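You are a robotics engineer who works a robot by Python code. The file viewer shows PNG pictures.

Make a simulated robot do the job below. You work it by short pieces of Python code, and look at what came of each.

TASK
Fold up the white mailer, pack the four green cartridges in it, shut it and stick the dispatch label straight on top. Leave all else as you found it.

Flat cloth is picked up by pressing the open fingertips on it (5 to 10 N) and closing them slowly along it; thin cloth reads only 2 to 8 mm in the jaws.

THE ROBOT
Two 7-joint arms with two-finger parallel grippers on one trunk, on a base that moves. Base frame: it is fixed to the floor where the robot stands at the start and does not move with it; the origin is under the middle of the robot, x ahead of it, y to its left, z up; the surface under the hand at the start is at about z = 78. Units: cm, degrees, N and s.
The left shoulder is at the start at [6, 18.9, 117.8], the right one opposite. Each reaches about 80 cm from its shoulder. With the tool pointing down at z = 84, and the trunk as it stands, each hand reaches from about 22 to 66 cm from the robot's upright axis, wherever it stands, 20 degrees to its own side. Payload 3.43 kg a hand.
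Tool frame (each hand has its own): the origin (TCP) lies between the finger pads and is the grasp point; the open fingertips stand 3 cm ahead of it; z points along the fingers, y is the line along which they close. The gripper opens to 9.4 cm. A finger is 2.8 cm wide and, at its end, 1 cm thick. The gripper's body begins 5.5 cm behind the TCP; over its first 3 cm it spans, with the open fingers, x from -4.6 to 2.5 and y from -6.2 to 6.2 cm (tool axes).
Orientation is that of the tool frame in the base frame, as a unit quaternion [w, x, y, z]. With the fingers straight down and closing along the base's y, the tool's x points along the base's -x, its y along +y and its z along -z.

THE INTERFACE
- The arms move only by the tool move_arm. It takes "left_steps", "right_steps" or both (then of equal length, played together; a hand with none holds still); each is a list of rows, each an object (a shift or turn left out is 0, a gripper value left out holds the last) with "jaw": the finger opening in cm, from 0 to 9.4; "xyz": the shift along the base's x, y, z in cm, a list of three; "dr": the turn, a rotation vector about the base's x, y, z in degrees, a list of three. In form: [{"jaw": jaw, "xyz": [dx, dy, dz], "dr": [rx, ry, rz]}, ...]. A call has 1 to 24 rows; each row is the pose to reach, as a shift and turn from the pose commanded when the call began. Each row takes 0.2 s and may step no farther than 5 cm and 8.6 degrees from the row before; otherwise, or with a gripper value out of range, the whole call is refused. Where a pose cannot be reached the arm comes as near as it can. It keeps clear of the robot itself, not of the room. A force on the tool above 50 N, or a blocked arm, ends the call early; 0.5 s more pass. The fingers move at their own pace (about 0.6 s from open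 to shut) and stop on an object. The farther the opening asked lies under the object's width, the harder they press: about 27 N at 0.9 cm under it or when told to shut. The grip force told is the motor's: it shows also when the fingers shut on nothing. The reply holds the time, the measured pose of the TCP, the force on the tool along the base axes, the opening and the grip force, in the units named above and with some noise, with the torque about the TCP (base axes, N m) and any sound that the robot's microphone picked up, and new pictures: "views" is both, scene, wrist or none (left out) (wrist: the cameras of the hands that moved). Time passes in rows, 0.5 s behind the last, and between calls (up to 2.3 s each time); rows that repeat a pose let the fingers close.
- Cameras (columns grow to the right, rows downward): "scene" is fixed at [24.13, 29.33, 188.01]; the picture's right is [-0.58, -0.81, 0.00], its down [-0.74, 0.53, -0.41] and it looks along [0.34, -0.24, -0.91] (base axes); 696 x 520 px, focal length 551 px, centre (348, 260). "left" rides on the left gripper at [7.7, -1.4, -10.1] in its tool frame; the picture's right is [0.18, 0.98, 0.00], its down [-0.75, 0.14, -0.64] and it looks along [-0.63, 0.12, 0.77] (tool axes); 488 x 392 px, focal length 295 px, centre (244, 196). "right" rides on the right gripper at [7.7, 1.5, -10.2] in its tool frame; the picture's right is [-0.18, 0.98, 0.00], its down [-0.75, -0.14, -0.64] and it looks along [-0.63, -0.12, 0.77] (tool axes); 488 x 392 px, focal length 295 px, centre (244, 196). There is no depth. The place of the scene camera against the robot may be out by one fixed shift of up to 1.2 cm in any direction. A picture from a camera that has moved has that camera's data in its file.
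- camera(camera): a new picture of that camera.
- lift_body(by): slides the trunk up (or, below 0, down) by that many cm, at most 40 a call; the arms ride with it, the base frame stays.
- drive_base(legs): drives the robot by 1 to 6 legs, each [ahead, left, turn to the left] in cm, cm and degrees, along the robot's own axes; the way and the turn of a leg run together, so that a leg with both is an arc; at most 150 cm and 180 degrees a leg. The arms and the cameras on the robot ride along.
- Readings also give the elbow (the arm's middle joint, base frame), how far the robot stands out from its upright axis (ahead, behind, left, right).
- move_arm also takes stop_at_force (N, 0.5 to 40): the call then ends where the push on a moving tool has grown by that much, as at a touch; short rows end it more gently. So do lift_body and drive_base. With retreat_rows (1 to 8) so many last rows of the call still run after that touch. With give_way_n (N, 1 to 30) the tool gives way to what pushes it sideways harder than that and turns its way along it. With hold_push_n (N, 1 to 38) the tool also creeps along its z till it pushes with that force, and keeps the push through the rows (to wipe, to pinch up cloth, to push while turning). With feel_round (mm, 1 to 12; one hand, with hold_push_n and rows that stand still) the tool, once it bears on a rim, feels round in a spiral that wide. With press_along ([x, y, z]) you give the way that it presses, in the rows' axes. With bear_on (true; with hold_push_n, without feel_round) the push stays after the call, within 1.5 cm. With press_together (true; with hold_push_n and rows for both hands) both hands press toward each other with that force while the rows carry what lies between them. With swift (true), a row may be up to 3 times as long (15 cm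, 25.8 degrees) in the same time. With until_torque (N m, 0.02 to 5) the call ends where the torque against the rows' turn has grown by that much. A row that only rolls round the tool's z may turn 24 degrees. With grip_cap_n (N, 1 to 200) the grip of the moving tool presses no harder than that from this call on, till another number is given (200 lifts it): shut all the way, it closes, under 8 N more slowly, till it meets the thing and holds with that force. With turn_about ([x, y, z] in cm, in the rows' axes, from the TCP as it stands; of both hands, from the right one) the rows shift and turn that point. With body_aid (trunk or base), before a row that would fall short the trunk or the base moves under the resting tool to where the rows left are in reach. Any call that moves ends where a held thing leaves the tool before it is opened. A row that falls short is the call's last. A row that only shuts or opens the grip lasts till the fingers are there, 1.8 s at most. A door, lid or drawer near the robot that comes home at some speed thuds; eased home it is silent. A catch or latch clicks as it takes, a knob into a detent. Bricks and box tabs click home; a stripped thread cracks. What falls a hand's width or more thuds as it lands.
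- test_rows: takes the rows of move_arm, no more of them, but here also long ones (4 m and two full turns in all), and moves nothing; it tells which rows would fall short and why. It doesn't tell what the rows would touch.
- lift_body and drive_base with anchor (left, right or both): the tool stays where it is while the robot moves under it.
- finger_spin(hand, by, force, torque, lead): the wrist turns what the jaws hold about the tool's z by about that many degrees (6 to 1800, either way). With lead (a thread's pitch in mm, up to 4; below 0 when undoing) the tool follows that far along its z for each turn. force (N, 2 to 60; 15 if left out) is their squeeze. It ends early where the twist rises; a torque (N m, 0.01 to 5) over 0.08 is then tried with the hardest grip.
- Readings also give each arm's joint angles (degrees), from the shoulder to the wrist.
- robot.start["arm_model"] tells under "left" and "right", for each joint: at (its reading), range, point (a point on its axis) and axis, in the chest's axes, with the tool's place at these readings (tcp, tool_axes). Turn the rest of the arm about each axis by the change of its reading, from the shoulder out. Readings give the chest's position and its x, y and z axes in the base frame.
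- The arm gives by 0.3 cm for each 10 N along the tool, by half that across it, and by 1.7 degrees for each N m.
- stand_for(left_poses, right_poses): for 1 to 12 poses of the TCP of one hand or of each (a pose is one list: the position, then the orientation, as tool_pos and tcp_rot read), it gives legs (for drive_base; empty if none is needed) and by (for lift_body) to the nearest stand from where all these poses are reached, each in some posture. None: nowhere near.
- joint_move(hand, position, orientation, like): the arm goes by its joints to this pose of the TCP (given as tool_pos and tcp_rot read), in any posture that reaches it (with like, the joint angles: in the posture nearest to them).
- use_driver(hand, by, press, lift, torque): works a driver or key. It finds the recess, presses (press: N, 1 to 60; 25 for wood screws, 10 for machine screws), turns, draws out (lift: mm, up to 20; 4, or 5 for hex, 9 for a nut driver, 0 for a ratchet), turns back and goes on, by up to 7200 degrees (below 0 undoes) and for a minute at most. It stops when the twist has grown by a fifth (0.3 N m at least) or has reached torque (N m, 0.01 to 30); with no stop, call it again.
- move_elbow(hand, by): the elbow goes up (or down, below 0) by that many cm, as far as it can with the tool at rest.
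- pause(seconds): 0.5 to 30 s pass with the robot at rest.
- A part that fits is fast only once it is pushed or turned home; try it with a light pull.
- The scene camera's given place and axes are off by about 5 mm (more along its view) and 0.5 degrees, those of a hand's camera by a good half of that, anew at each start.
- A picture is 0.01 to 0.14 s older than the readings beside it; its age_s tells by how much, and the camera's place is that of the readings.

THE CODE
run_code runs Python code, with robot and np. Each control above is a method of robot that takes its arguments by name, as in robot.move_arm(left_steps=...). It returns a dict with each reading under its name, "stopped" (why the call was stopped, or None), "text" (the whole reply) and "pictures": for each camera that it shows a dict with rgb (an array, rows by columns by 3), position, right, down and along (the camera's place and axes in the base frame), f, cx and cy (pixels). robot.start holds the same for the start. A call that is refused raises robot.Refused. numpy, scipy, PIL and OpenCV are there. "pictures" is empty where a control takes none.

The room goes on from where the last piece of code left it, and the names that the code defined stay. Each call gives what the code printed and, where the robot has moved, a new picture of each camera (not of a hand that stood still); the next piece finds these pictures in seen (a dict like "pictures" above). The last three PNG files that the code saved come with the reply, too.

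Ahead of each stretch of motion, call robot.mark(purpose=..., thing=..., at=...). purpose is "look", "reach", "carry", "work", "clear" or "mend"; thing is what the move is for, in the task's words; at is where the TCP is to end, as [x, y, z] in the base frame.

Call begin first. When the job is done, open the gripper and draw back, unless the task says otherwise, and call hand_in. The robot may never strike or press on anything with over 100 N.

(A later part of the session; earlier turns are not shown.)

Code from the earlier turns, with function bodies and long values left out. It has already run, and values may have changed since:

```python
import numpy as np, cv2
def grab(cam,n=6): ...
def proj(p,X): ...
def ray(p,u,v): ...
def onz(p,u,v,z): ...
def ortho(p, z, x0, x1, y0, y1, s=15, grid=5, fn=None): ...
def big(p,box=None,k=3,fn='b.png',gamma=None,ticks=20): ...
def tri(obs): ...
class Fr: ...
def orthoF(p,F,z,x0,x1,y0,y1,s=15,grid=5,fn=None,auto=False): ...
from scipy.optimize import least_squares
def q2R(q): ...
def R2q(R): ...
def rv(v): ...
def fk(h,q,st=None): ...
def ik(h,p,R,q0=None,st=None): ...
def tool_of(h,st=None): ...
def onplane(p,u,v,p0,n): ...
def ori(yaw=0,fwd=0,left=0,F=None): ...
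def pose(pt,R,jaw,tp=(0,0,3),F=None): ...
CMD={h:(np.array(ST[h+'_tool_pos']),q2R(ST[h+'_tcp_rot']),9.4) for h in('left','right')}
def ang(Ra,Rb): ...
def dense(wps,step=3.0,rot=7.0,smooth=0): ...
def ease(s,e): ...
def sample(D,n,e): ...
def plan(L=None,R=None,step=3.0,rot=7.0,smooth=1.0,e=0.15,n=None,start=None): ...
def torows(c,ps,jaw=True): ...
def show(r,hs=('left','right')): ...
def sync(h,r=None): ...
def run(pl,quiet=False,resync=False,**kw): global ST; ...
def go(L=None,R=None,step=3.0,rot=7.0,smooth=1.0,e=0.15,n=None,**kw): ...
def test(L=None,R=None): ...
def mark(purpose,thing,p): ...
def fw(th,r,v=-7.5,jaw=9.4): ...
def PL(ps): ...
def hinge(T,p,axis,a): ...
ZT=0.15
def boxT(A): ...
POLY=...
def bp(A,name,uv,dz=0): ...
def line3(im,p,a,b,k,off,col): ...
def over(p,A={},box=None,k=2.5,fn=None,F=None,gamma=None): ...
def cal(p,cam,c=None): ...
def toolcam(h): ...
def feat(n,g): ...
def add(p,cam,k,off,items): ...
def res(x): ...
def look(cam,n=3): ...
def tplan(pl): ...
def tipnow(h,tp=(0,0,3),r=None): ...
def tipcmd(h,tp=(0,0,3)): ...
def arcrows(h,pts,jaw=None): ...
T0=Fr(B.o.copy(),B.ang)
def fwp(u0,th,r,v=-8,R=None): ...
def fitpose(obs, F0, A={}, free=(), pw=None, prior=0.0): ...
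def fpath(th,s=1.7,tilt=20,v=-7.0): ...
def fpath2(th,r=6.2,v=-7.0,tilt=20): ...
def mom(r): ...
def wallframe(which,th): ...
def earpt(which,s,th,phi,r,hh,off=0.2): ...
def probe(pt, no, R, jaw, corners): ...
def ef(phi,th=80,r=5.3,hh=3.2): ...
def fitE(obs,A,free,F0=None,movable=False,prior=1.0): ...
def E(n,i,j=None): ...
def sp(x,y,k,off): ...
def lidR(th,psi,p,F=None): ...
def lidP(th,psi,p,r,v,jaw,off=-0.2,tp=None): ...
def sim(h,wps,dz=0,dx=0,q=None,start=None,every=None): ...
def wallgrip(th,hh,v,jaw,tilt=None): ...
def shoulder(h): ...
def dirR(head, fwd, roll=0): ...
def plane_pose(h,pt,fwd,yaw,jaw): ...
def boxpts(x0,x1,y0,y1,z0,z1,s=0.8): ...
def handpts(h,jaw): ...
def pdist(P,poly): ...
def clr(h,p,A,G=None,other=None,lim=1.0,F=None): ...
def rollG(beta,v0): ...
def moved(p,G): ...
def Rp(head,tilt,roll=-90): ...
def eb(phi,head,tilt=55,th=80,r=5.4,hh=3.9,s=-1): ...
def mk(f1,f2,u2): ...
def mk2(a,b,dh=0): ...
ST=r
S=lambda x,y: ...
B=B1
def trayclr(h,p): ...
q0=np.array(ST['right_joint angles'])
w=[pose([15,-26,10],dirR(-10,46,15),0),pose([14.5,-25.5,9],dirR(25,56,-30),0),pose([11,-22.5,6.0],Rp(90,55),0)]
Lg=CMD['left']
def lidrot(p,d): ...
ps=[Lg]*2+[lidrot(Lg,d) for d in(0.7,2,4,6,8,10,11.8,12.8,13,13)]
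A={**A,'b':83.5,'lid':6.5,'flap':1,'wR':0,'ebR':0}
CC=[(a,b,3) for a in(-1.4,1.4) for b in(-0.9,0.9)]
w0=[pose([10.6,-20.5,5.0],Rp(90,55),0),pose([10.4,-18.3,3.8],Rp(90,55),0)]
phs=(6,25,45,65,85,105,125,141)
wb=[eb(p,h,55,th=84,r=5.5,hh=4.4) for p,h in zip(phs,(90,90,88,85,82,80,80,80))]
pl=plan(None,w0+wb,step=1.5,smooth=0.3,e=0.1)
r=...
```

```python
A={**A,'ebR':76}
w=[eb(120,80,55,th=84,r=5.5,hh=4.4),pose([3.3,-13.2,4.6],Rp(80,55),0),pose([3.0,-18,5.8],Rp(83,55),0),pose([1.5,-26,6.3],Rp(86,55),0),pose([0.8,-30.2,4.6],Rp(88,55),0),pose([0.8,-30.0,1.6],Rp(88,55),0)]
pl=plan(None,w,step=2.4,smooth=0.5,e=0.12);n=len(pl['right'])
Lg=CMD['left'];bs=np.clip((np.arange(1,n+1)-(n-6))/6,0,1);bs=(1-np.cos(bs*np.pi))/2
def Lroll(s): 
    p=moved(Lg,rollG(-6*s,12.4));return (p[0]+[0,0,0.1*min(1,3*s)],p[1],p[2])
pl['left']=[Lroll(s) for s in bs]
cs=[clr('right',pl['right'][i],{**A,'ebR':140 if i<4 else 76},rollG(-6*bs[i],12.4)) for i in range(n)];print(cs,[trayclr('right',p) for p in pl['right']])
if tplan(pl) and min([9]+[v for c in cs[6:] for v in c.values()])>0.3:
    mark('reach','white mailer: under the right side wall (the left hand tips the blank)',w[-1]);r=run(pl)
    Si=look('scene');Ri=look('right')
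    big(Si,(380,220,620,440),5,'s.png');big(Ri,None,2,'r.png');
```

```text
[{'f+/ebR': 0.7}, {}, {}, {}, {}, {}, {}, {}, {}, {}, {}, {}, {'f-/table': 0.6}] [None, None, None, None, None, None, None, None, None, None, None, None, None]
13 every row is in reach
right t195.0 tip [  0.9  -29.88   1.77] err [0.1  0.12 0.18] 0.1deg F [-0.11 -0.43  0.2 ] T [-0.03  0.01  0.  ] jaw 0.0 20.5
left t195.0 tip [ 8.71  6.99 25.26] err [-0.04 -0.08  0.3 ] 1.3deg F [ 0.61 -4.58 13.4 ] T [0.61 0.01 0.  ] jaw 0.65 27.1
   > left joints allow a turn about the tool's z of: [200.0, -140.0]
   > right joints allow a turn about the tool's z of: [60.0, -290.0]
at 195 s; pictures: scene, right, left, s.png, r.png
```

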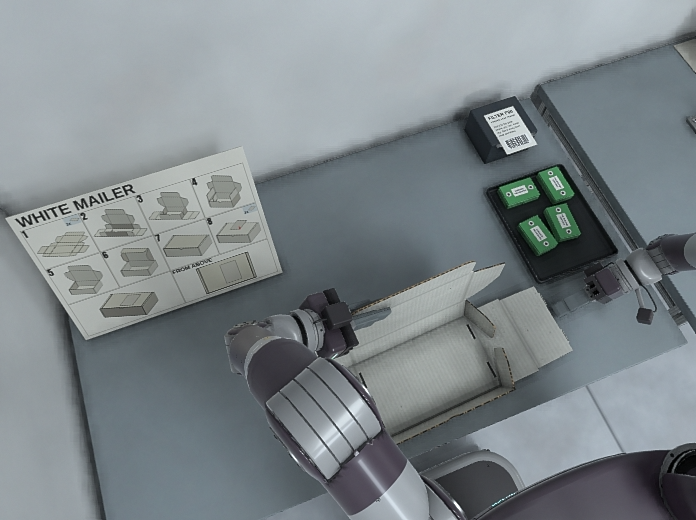

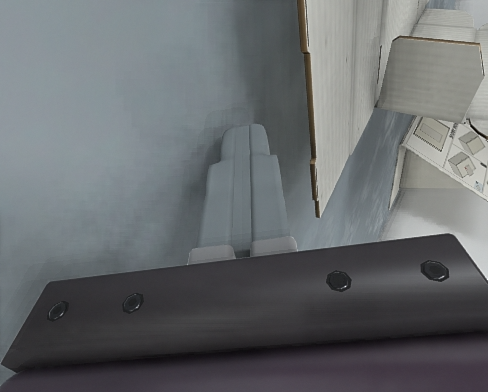

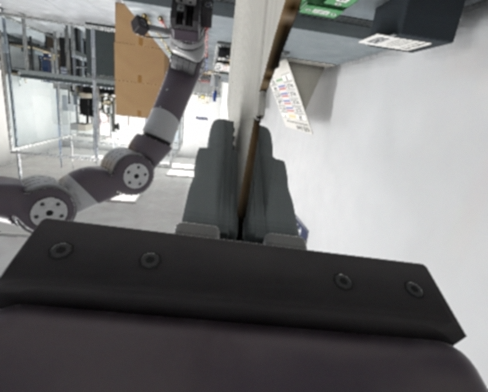

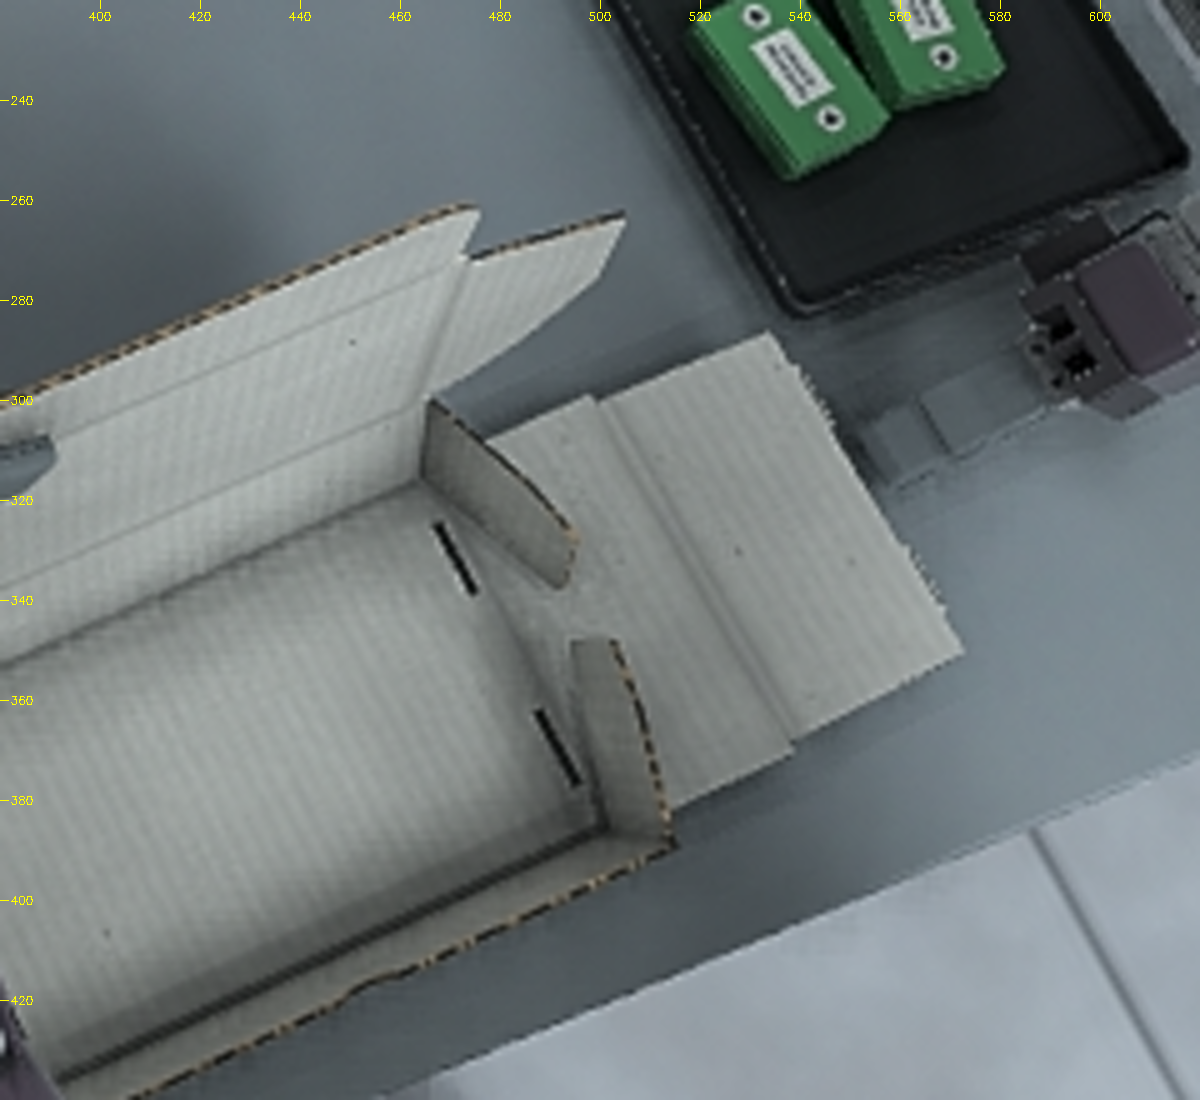

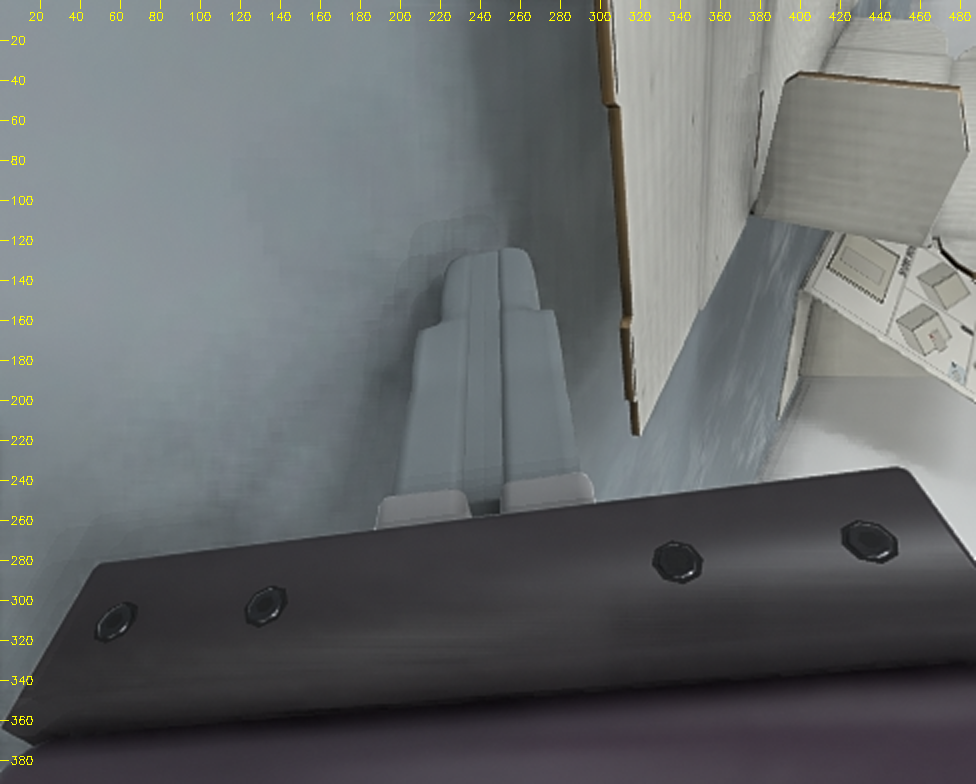

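```python
o=(380,220);k=5
X,e=tri([(Ri,640/2,433/2),(Si,*sp(770,331,k,o))]);print(B.l(X),e)
X,e=tri([(Ri,962/2,90/2),(Si,*sp(578,545,k,o))]);print('ear tip top',B.l(X),e)
X,e=tri([(Ri,790/2,76/2),(Si,*sp(565,590,k,o))]);print('ear tip bottom',B.l(X),e)
for b in(4,5,6): print(b,(rollG(-b,12.4)@np.r_[7.4,-28.05,ZT,1])[:3],[(rollG(-b,12.4)@np.r_[bp({**A,'ebR':ph},'ebR',POLY['ebR'][2]),1])[:3] for ph in(66,72)])
```

```text
[  6.77 -27.54   4.26] [array([0. , 0.2]), array([-0. ,  0.1])]
ear tip top [  1.27 -13.84   9.46] [array([ 0. , -3.4]), array([-0.1, -1.1])]
ear tip bottom [  0.62 -14.36   4.32] [array([-0.1, -1.5]), array([-0.1, -0.5])]
4 [  7.4  -27.94   2.97] [array([  1.8 , -14.69,   8.64]), array([  1.52, -13.96,   8.62])]
5 [  7.4  -27.88   3.67] [array([  1.8 , -14.54,   9.12]), array([  1.52, -13.81,   9.08])]
6 [  7.4  -27.81   4.38] [array([  1.8 , -14.38,   9.58]), array([  1.52, -13.65,   9.54])]
at 195 s; pictures: none, as the robot has not moved
```

```python
sync('right')
w=[pose([0.3,-26.3,1.5],Rp(88,55),0)]
mark('reach','white mailer: under the right side wall',w[-1]);r=go(R=w,step=1.3)
ps=[Lroll(s) for s in(0.9,0.7,0.45,0.2,0.05,0,0,0,0)]
ps=[(p[0]+[0,0,0.1],p[1],p[2]) for p in ps]
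mark('carry','white mailer: set it down flat',ps[-1])
r=run({'left':ps},hold_push_n=7,press_along=[0,0,-1.0],bear_on=True,resync=True);show(r,['right'])
Si=look('scene');Ri=look('right');A1={**A,'ebR':70,'sR':13}
over(Si,A1,(380,220,620,440),5,'s.png');over(Ri,A1,None,2,'r.png');
```

```text
right t196.3 tip [  0.27 -26.31   1.39] err [-0.04 -0.   -0.1 ] 0.1deg F [ 0.56  0.23 -0.1 ] T [-0.01  0.04  0.04] jaw 0.0 20.3
   > right joints allow a turn about the tool's z of: [70.0, -290.0]
left t198.2 tip [ 8.69  4.75 24.34] err [-0.05  0.28  0.02] 0.2deg F [-0.13  3.35  9.1 ] T [-0.02  0.1  -0.03] jaw 0.65 27.0
   > left joints allow a turn about the tool's z of: [200.0, -140.0]
right t198.2 tip [  0.29 -26.25   1.42] err [-0.02  0.05 -0.07] 0.1deg F [-0.2  -0.97  0.7 ] T [ 0.   -0.01  0.01] jaw 0.0 21.0
   > left joints allow a turn about the tool's z of: [200.0, -140.0]
at 198 s; pictures: scene, right, left, s.png, r.png
```

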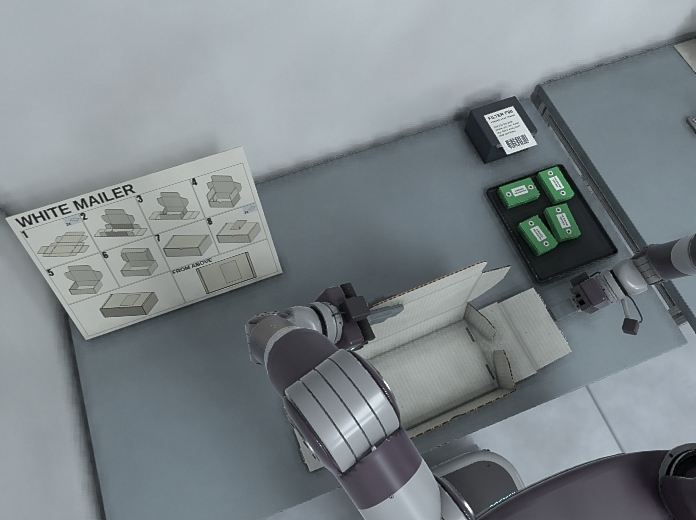

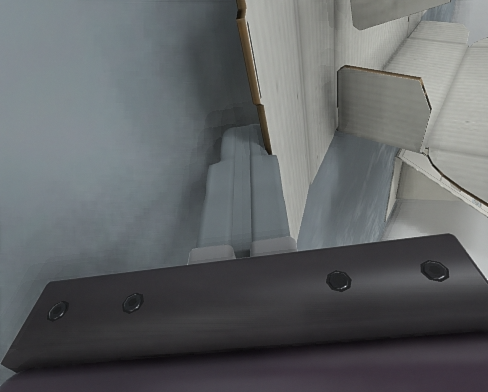

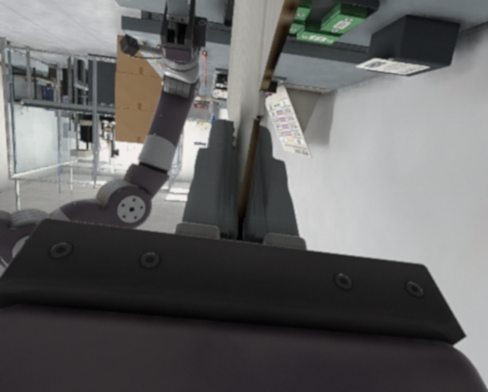

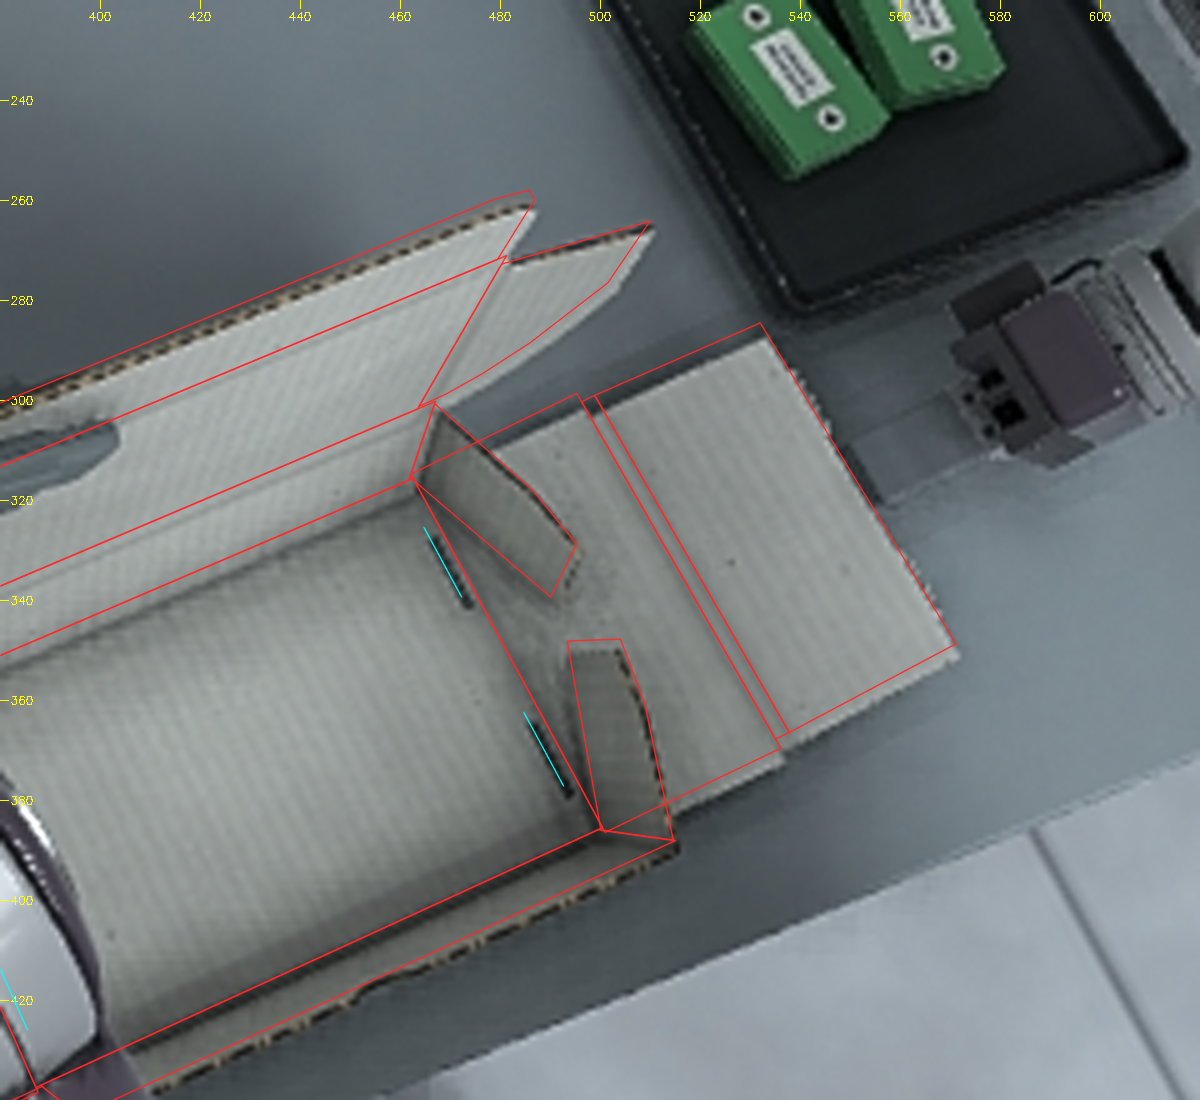

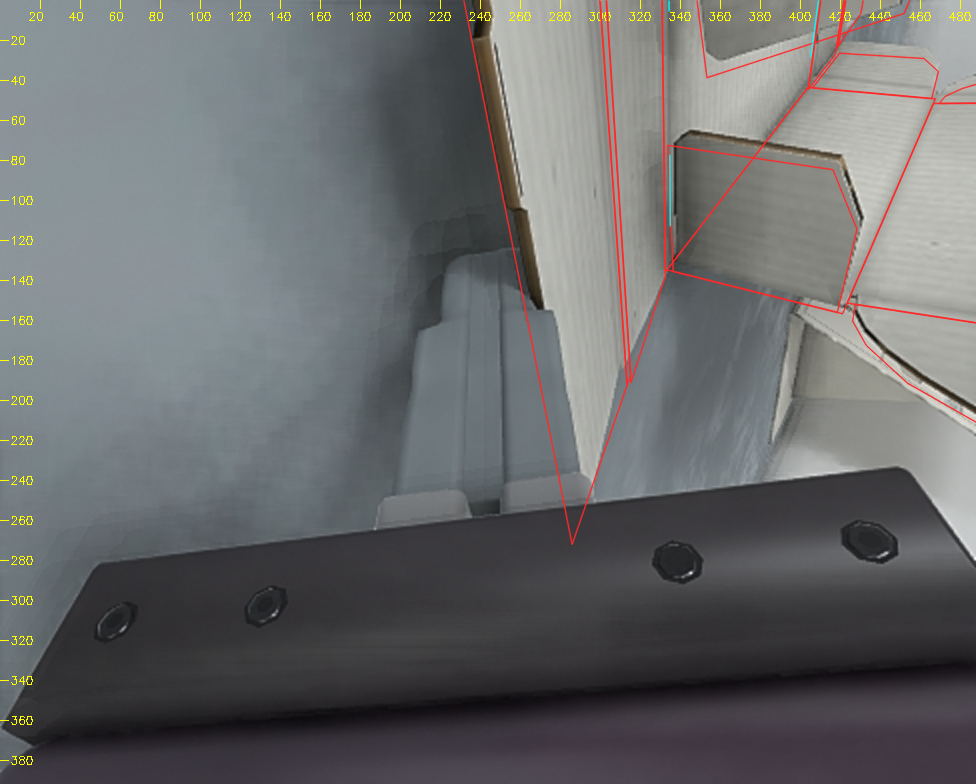

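```python
B=Fr(B.w([-0.5,0.05,0]),B.ang);sync('right')
def side(sig,u,head,tilt,rho=13.6,s=-1,jaw=0):
    t=np.radians(sig);e=np.array([0,s*np.cos(t),np.sin(t)]);no=np.array([0,s*np.sin(t),-np.cos(t)])
    R=Rp(head,tilt,-90) if s<0 else Rp(-head,tilt,90)
    p=probe(np.array([u,s*12.4,ZT])+e*rho+no*0.15,no,R,jaw,CC)
    c=B.l(p[0]+3*R[:,2]);return (p[0]+B.d([u-c[0],0,0]),R,jaw)
w=[side(12,0.8,88,55),side(22,0.8,86,55),side(35,0.5,83,55),side(48,0.2,78,54)]
w2=[side(60,-0.3,72,52),side(74,-0.9,66,50),side(88,-1.5,60,48)]
for p,s in zip(w+w2,(16,25,35,48,60,74,88)): print(B.l(p[0]+3*p[1][:,2]),clr('right',p,{**A,'sR':s,'ebR':85,'efR':85},other=CMD['left']))
pl=plan(None,w+w2,step=1.3,smooth=0.3,e=0.12)
if tplan(pl):
    mark('work','white mailer: raise the right side wall',w2[-1])
    m=len(pl['right'])//2
    r=run({'right':pl['right'][:m]});show(r,['left'])
    Ra=look('right',2)
    if np.linalg.norm(r['right_wrist_force'])<5:
        r=run({'right':pl['right'][m:]});show(r,['left'])
    Si=look('scene');Ri=look('right');A1={**A,'ebR':88,'efR':88,'sR':88}
    over(Si,A1,(380,240,580,420),6,'s.png');over(Ri,A1,None,2,'r.png');big(Ra,None,2,'ra.png')
```

```text
[  0.8  -26.3    2.09] {'f+/t2R': 0.1}
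[  0.8  -25.68   4.37] {'f+/t2R': 0.2}
[  0.5  -24.31   7.09] {'f+/t2R': 0.0}
[  0.2  -22.42   9.43] {'f+/t2R': 0.0}
[ -0.3  -20.29  11.14] {'f+/t2R': 0.0}
[ -0.9  -17.39  12.49] {'f+/t2R': 0.1}
[ -1.5  -14.25  13.07] {'f+/t2R': 0.1, 'f-/t2R': 0.8}
17 every row is in reach
right t200.7 tip [  0.2  -22.68   9.09] err [-0.02 -0.07 -0.11] 0.2deg F [-0.48 -1.54 -0.9 ] T [-0.04  0.   -0.03] jaw 0.0 20.6
   > right joints allow a turn about the tool's z of: [70.0, -290.0]
left t200.7 tip [ 9.18  4.44 24.23] err [ 0.01 -0.25 -0.12] 0.4deg F [0.68 0.15 5.3 ] T [-0.05  0.05 -0.22] jaw 0.65 27.2
   > right joints allow a turn about the tool's z of: [70.0, -290.0]
right t203.0 tip [ -1.55 -14.28  13.  ] err [-0.04 -0.03 -0.07] 0.4deg F [-0.36 -1.62  1.  ] T [-0.02 -0.01  0.02] jaw 0.0 21.3
   > right joints allow a turn about the tool's z of: [90.0, -290.0]
left t203.0 tip [ 9.18  4.44 24.22] err [ 0.01 -0.25 -0.13] 0.4deg F [1.29 2.03 4.5 ] T [-0.43  0.09 -0.22] jaw 0.65 26.9
   > right joints allow a turn about the tool's z of: [90.0, -290.0]
at 203 s; pictures: scene, right, s.png, r.png, ra.png
```

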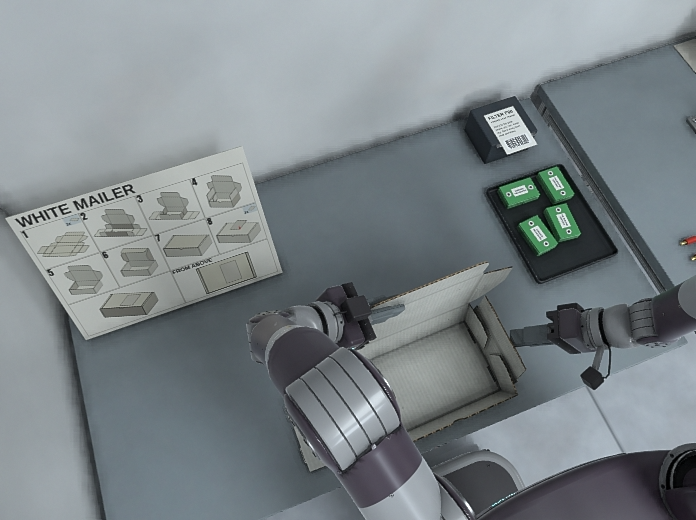

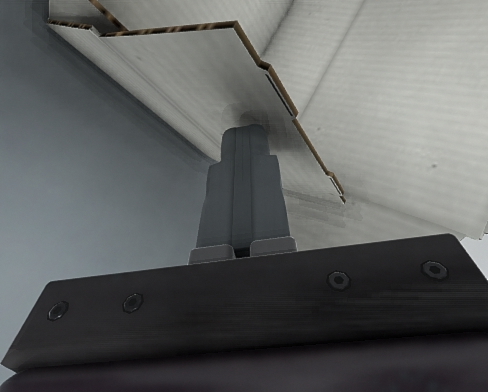

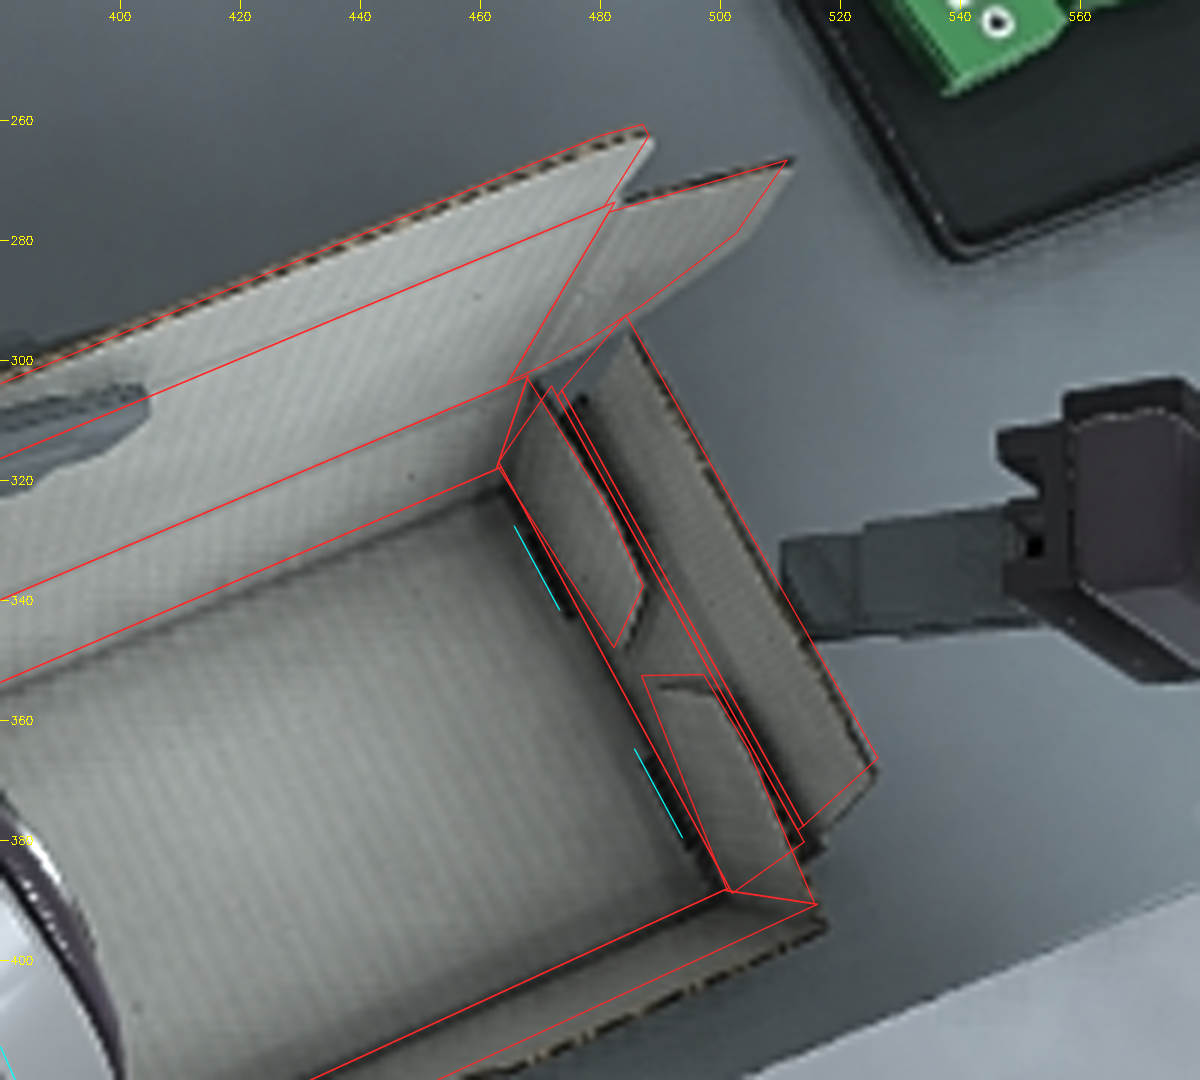

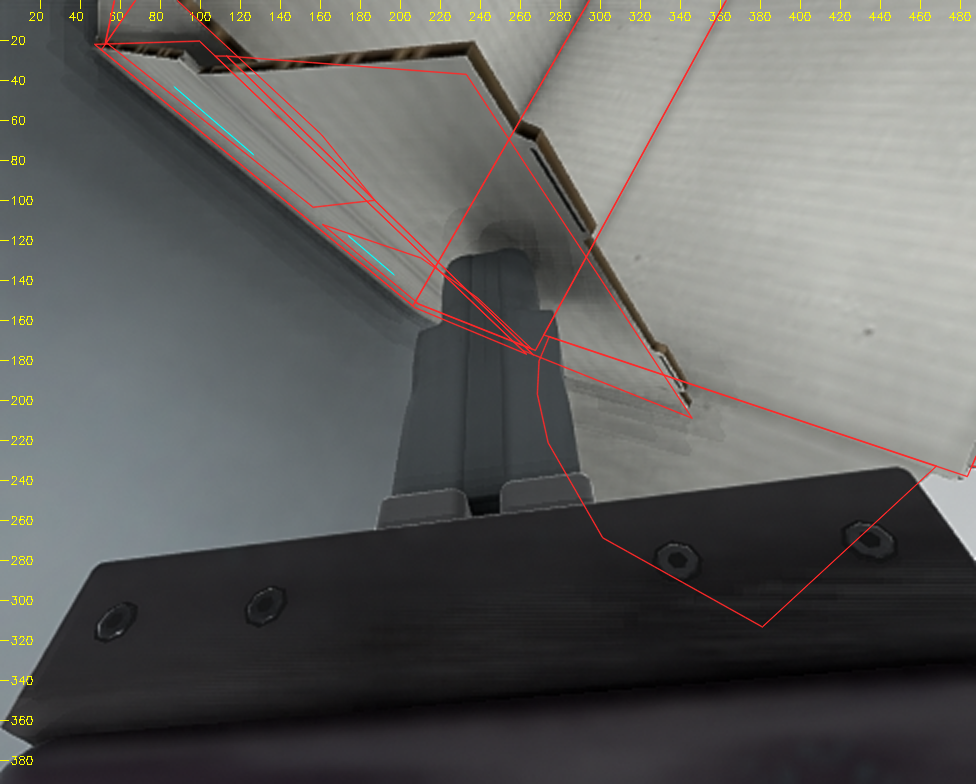

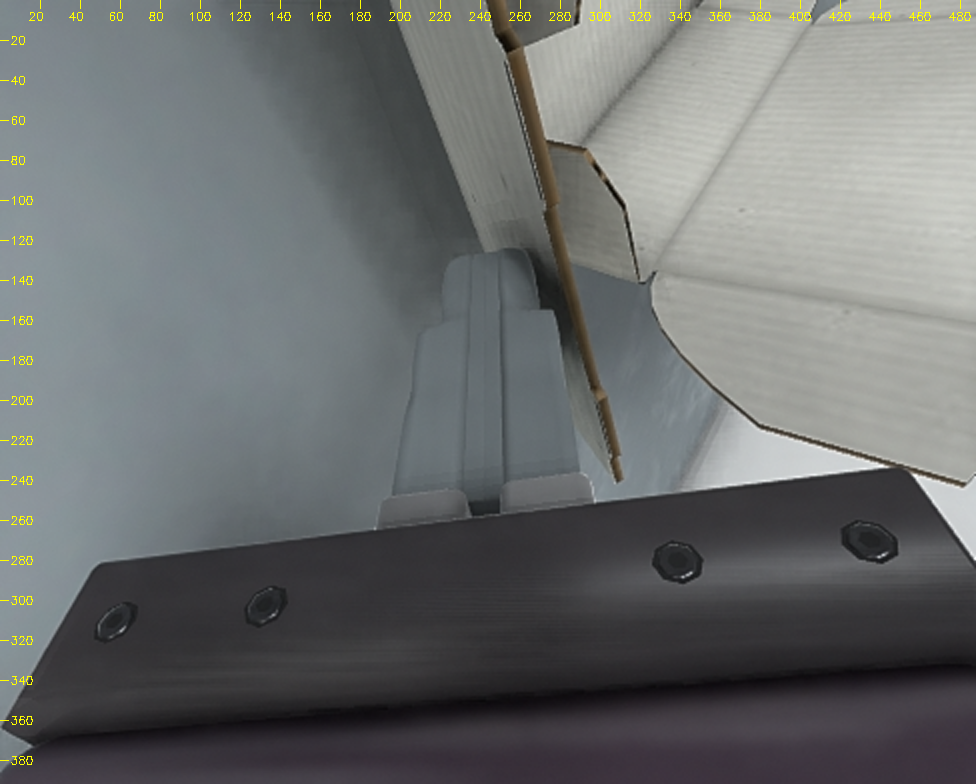

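```python
o=(380,240);k=6
obs=[(Si,'base',(5.78,-11.9),S(533,536)),(Si,'base',(2.56,-11.9),S(571,617)),(Si,'base',(-2.56,-11.9),S(649,760)),(Si,'base',(-5.78,-11.9),S(692,850)),
(Si,'t2R',POLY['t2R'][1],S(876,770)),(Si,'t2R',POLY['t2R'][2],S(630,336)),(Si,'sR',POLY['sR'][1],S(822,852)),(Si,'sR',POLY['sR'][2],S(585,398)),
(Si,'f',POLY['f'][1],S(826,927)),(Si,'f',E('f',1),S(520,1060)),(Si,'efR',POLY['efR'][2],S(716,692)),(Si,'ebR',POLY['ebR'][2],S(648,595)),(Si,'b',POLY['b'][1],S(530,380)),(Si,'wR',POLY['wR'][5],S(793,160)),(Si,'flap',E('flap',3),S(300,272)),
(Ri,'t2R',POLY['t2R'][1],(236,22)),(Ri,'t2R',POLY['t2R'][2],(345.5,202)),(Ri,'sR',POLY['sR'][0],(48.5,22.5))]
obs=[(a,b,c_,d) for a,b,c_,d in obs]
Bn,An=fitE(obs,{**A,'sR':85,'ebR':88,'efR':88,'t2R':5},['b','lid','flap','f','efR','ebR','sR','t2R'],movable=True,prior=0.01)
over(Si,An,(380,240,580,420),6,'s.png',F=Bn);over(Ri,An,(0,0,488,260),3,'r.png',F=Bn);print(Bn.l(CMD['left'][0]+3*CMD['left'][1][:,2]))
```

```text
shift [-0.02 -0.07 -0.44] {'b': 84.6, 'lid': 4.5, 'flap': 5.3, 'f': 70.4, 'efR': 88.8, 'ebR': 88.2, 'sR': 83.2, 't2R': 13.5} res [-1.9 -1.4 -0.8 -0.9 -1.7 -1.9 -1.  -2.2 -1.8 -0.3 -2.1 -2.2  0.2 -2.4
 -2.  -2.9 -0.  -0.4  0.5 -0.  -0.1 -0.2 -0.4  0.9  0.  -0.1  0.1  0.
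 -0.3 -0.3  0.6  1.6 -3.5 -2.1]
[ 9.18  4.84 24.34]
at 203 s; pictures: s.png, r.png
```

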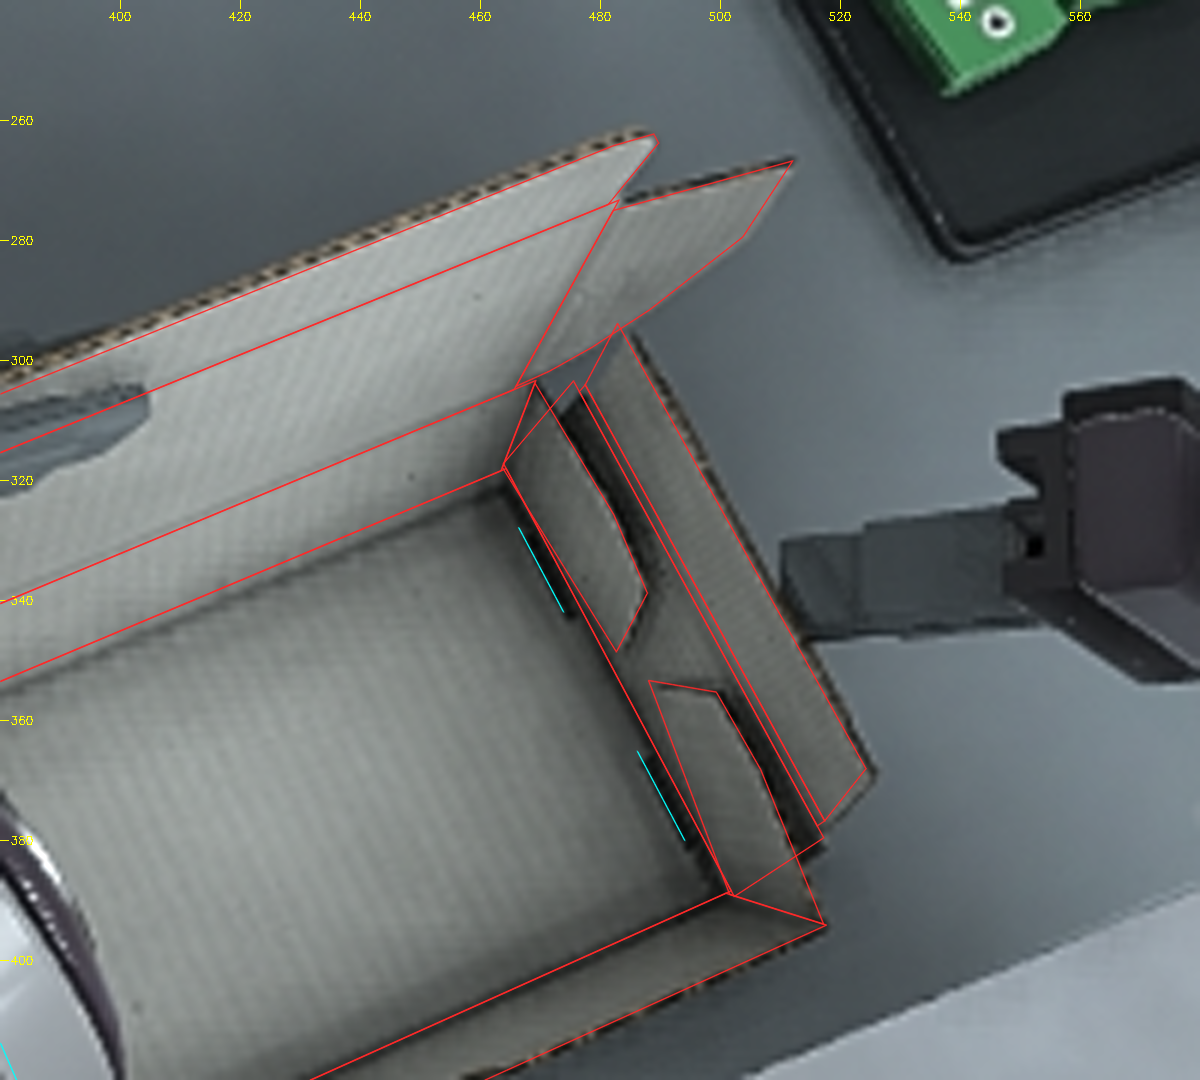

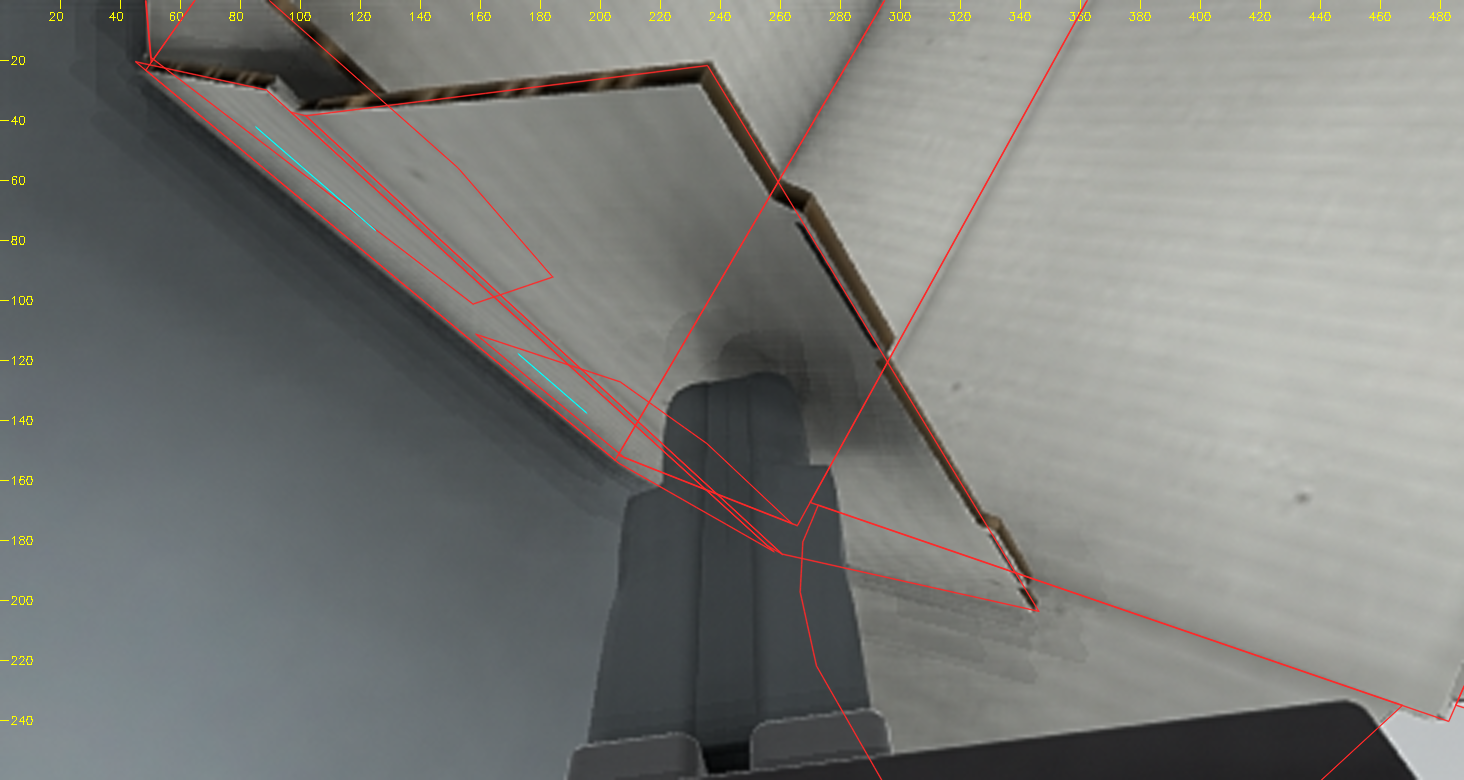

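```python
from scipy.optimize import brentq
B=Bn;A=An
def fingerpts(w,sg):
    j=w/2;P=[(a,sg*y,z) for a in(-1.4,1.4) for y,z in((j,3),(j+0.6,3),(j+0.9,2.8),(j+1,2.4),(j,2),(j,1),(j,0),(j+1.6,0))]+[(a,sg*(j-0.25),z) for a in(-1.1,1.1) for z in(-0.2,-1,-2,-3,-4.5)]+[(a,sg*j,z) for a in(-1.4,1.4) for z in(-1,-2,-3,-4.5)]
    return np.array(P,float)
def innergap(p,gam,s=-1,sig=90,sg=1):
    n='R' if s<0 else 'L';al=90+gam+(90-sig)
    T=np.linalg.inv(boxT({'s'+n:sig,'t1'+n:al/2,'t2'+n:al/2})['t2'+n])
    P=B.l(fingerpts(p[2],sg)@p[1].T+p[0]);Q=P@T[:3,:3].T+T[:3,3]
    d=np.abs(Q[:,1])-20.65;g=-Q[:,2]-0.05;m=d>0.2
    i=np.argmin(np.where(m,g,99));return g[i],d[i],Q[i,0]
def corner(head,T,w,dl,lat,zo,s=-1):
    e=np.array([np.cos(np.radians(head)),-s*np.sin(np.radians(head)),0]);l=np.array([-np.sin(np.radians(head)),-s*np.cos(np.radians(head)),0])
    R=Rp(head,T,-90) if s<0 else Rp(-head,T,90)
    return pose(np.array([-8.1,s*12.6,zo])-e*dl+l*lat,R,w,(0,s*w/2,3))
def cz(gam,head,T,w,dl,lat,s=-1):
    z=brentq(lambda z:innergap(corner(head,T,w,dl,lat,z,s),gam,s,sg=-s)[0],-2,12);return corner(head,T,w,dl,lat,z,s)
def cw(gam,head,T,zo,dl,lat,s=-1):
    w=brentq(lambda w:innergap(corner(head,T,w,dl,lat,zo,s),gam,s,sg=-s)[0],1.0,9.4);return corner(head,T,w,dl,lat,zo,s)
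def early(gam,head,T,w,u,d,s=-1):
    R=Rp(head,T,-90) if s<0 else Rp(-head,T,90)
    def mk(x): return pose([u,x[0],x[1]],R,w,(0,-s*(w/2+0.5),3))
    def f(x):
        g,dd,_=innergap(mk(x),gam,s,sg=-s);return [g,dd-d]
    t=np.radians(-gam);return mk(least_squares(f,[s*(12.9-d*np.cos(t)),8.5+d*np.sin(t)]).x)
G=[-80,-65,-50,-38,-25,-10,10,30,50,68,82]
W=[early(-80,55,46,3,-1.8,6.0),early(-65,48,43,7,-2.2,6.0),early(-50,42,39,9.4,-2.8,6.0),cz(-38,40,36,9.4,1.7,0.9),cz(-25,40,34,9.4,0.5,0.6),cz(-10,40,29,9.4,0.15,0.3),cz(10,40,22,9.2,0.1,0.2),cz(30,40,14,8.4,0.1,0.2),cz(50,40,7,7.2,0.1,0.2),cw(68,40,3,2.2,0.1,0.2),cw(82,40,1,1.8,0.1,0.2)]
for g,p in zip(G,W):
    fa=71 if g<-45 else(78 if g<-30 else 86)
    print(g,'jaw %.1f'%p[2],'outer',B.l(p[0]+p[1]@[0,-p[2]/2,3]),'inner',B.l(p[0]+p[1]@[0,p[2]/2,3]),np.round(innergap(p,g),1),clr('right',p,{**A,'f':fa,'sR':90,'t1R':45+g/2,'t2R':45+g/2,'efR':90,'ebR':90},other=CMD['left'],lim=0.8))
sim('right',W);test(R=W);
```

```text
-80 jaw 3.0 outer [ -3.19 -14.35  11.75] inner [ -2.   -12.65  13.91] [ 0.   6.  -2.9] {'f+/t2R': 0.0}
-65 jaw 7.0 outer [ -5.87 -14.98   8.72] inner [ -2.44 -11.18  13.5 ] [-0.   6.  -3.2] {'f+/t2R': 0.1}
-50 jaw 9.4 outer [ -8.52 -14.42   7.17] inner [-3.09 -9.53 13.09] [-0.  6. -4.] {'f+/t2R': 0.2}
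-38 jaw 9.4 outer [ -9.98 -13.     7.05] inner [-4.16 -8.12 12.57] [-0.   6.6 -5.1] {'f+/t2R': 0.2}
-25 jaw 9.4 outer [ -8.87 -12.46   5.93] inner [-2.9  -7.45 11.18] [-0.   6.4 -3.8] {'f+/t2R': 0.2, 'f-/f': 0.6, 'f-/efR': 0.6, 'f-/sR': 0.6}
-10 jaw 9.4 outer [ -8.41 -12.47   4.95] inner [-2.11 -7.18  9.5 ] [ 0.  6. -3.] {'f+/t2R': 0.2, 'f-/f': 0.3, 'f-/efR': 0.3, 'f-/sR': 0.3}
10 jaw 9.2 outer [ -8.31 -12.51   4.27] inner [-1.77 -7.03  7.71] [ 0.   3.9 -0.9] {'f+/t2R': 0.2, 'f-/f': 0.3, 'f-/efR': 0.3, 'f-/sR': 0.2}
30 jaw 8.4 outer [ -8.31 -12.51   4.26] inner [-2.06 -7.27  6.29] [ 0.   4.  -1.2] {'f+/t2R': 0.2, 'f-/f': 0.3, 'f-/efR': 0.3, 'f-/sR': 0.2}
50 jaw 7.2 outer [ -8.31 -12.51   4.05] inner [-2.83 -7.92  4.92] [ 0.   4.2 -1.9] {'f+/t2R': 0.2, 'f-/f': 0.3, 'f-/efR': 0.3, 'f-/sR': 0.2, 'f-/t1R': 0.7}
68 jaw 6.5 outer [ -8.31 -12.51   2.2 ] inner [-3.35 -8.35  2.54] [ 0.   5.9 -2.4] {'f+/t2R': 0.2, 'f-/f': 0.1, 'f-/efR': 0.1, 'f-/sR': 0.2, 'f-/t1R': 0.6}
82 jaw 4.4 outer [ -8.31 -12.51   1.8 ] inner [-4.94 -9.69  1.88] [-0.   6.1 -4. ] {'f+/t2R': 0.2, 'f-/f': 0.0, 'f-/efR': 0.0, 'f-/sR': 0.2, 'f-/t1R': 0.4}
[ 11.   6.  63. 110. -69. -46.  91.] err 0.0 J6 [-12. -27.  29.] elb [-16. -26.  56.]
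[  6.   1.  70. 112. -53. -45.  86.] err 0.0 J6 [-15. -25.  28.] elb [-17. -25.  55.]
[ -4.  -3.  73. 114. -36. -43.  85.] err 0.0 J6 [-17. -22.  28.] elb [-18. -22.  56.]
[-13.  -4.  73. 116. -26. -40.  86.] err 0.0 J6 [-18. -19.  29.] elb [-19. -20.  56.]
[-15.  -1.  73. 111. -25. -37.  87.] err 0.0 J6 [-16. -18.  28.] elb [-18. -19.  55.]
[-17.   3.  70. 108. -24. -30.  89.] err 0.0 J6 [-14. -17.  28.] elb [-17. -18.  55.]
[-20.   8.  66. 105. -24. -20.  92.] err 0.0 J6 [-12. -15.  28.] elb [-16. -17.  55.]
[-22.  14.  58. 104. -27. -10.  98.] err 0.0 J6 [-10. -14.  28.] elb [-15. -15.  55.]
[-24.  25.  45. 108. -31.  -4. 103.] err 0.0 J6 [ -8. -12.  28.] elb [-12. -14.  55.]
[-25.  32.  39. 107. -31.  -2. 105.] err 0.0 J6 [ -7. -11.  26.] elb [-11. -13.  53.]
[-24.  33.  40. 107. -32.  -1. 105.] err 0.0 J6 [ -7. -11.  25.] elb [-10. -13.  52.]
every row is in reach
at 203 s; pictures: scene
```

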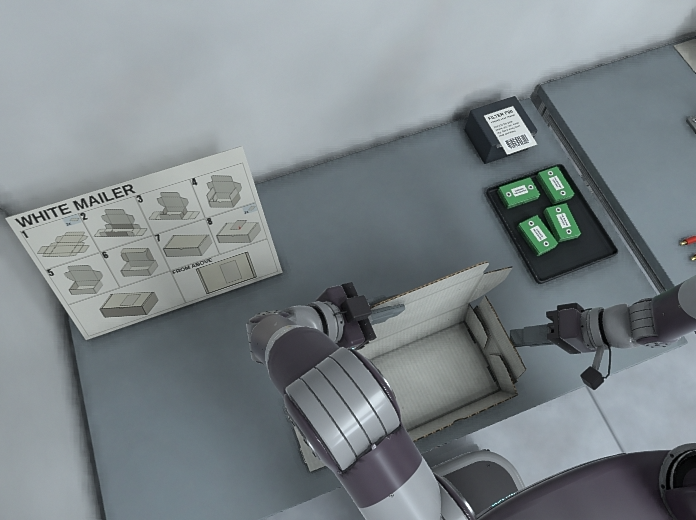

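```python
print(A); print(G); print(B.o,B.ang)
for w in W: print(np.round(B.l(w[0]+w[1]@np.array([0,0,3])),2), np.round(w[1][:,2],2), w[2])
```

```text
{'f': 70.41993379962756, 'efR': 88.8420786024496, 'b': 84.58273875551986, 'wL': 0, 'lid': 4.465685605291482, 'flap': 5.259211818955672, 'wR': 0, 'ebR': 88.17960413414008, 'sR': 83.24870507700892, 't2R': 13.531917612432537}
[-80, -65, -50, -38, -25, -10, 10, 30, 50, 68, 82]
[32.78  1.46 78.  ] -12.959881601093922
[ -2.6  -13.5   12.83] [ 0.53  0.48 -0.69] 3.0
[ -4.16 -13.08  11.11] [ 0.56  0.39 -0.73] 7.0
[ -5.8  -11.98  10.13] [ 0.55  0.31 -0.78] 9.4
[ -7.07 -10.56   9.81] [ 0.52  0.27 -0.81] 9.4
[-5.88 -9.96  8.56] [ 0.5   0.25 -0.83] 9.4
[-5.26 -9.82  7.23] [ 0.43  0.22 -0.87] 9.4
[-5.04 -9.77  5.99] [ 0.33  0.17 -0.93] 9.2
[-5.18 -9.89  5.27] [ 0.22  0.11 -0.97] 8.4
[ -5.57 -10.21   4.49] [ 0.11  0.06 -0.99] 7.2
[ -5.83 -10.43   2.37] [ 0.05  0.02 -1.  ] 6.4806661871961815
[ -6.62 -11.1    1.84] [ 0.02  0.01 -1.  ] 4.391530999466722
at 203 s; pictures: none, as the robot has not moved
```

```python
ps=look('scene');pr=look('right');pl_=look('left')
big(ps,None,1.6,'s.png');over(pr,A,None,2,'r.png');big(pl_,None,2,'l.png')
print(POLY.keys())
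```

```text
dict_keys(['base', 'f', 'b', 'lid', 'flap', 'wL', 'efL', 'ebL', 'sL', 't1L', 't2L', 'wR', 'efR', 'ebR', 'sR', 't1R', 't2R'])
at 203 s; pictures: s.png, r.png, l.png
```

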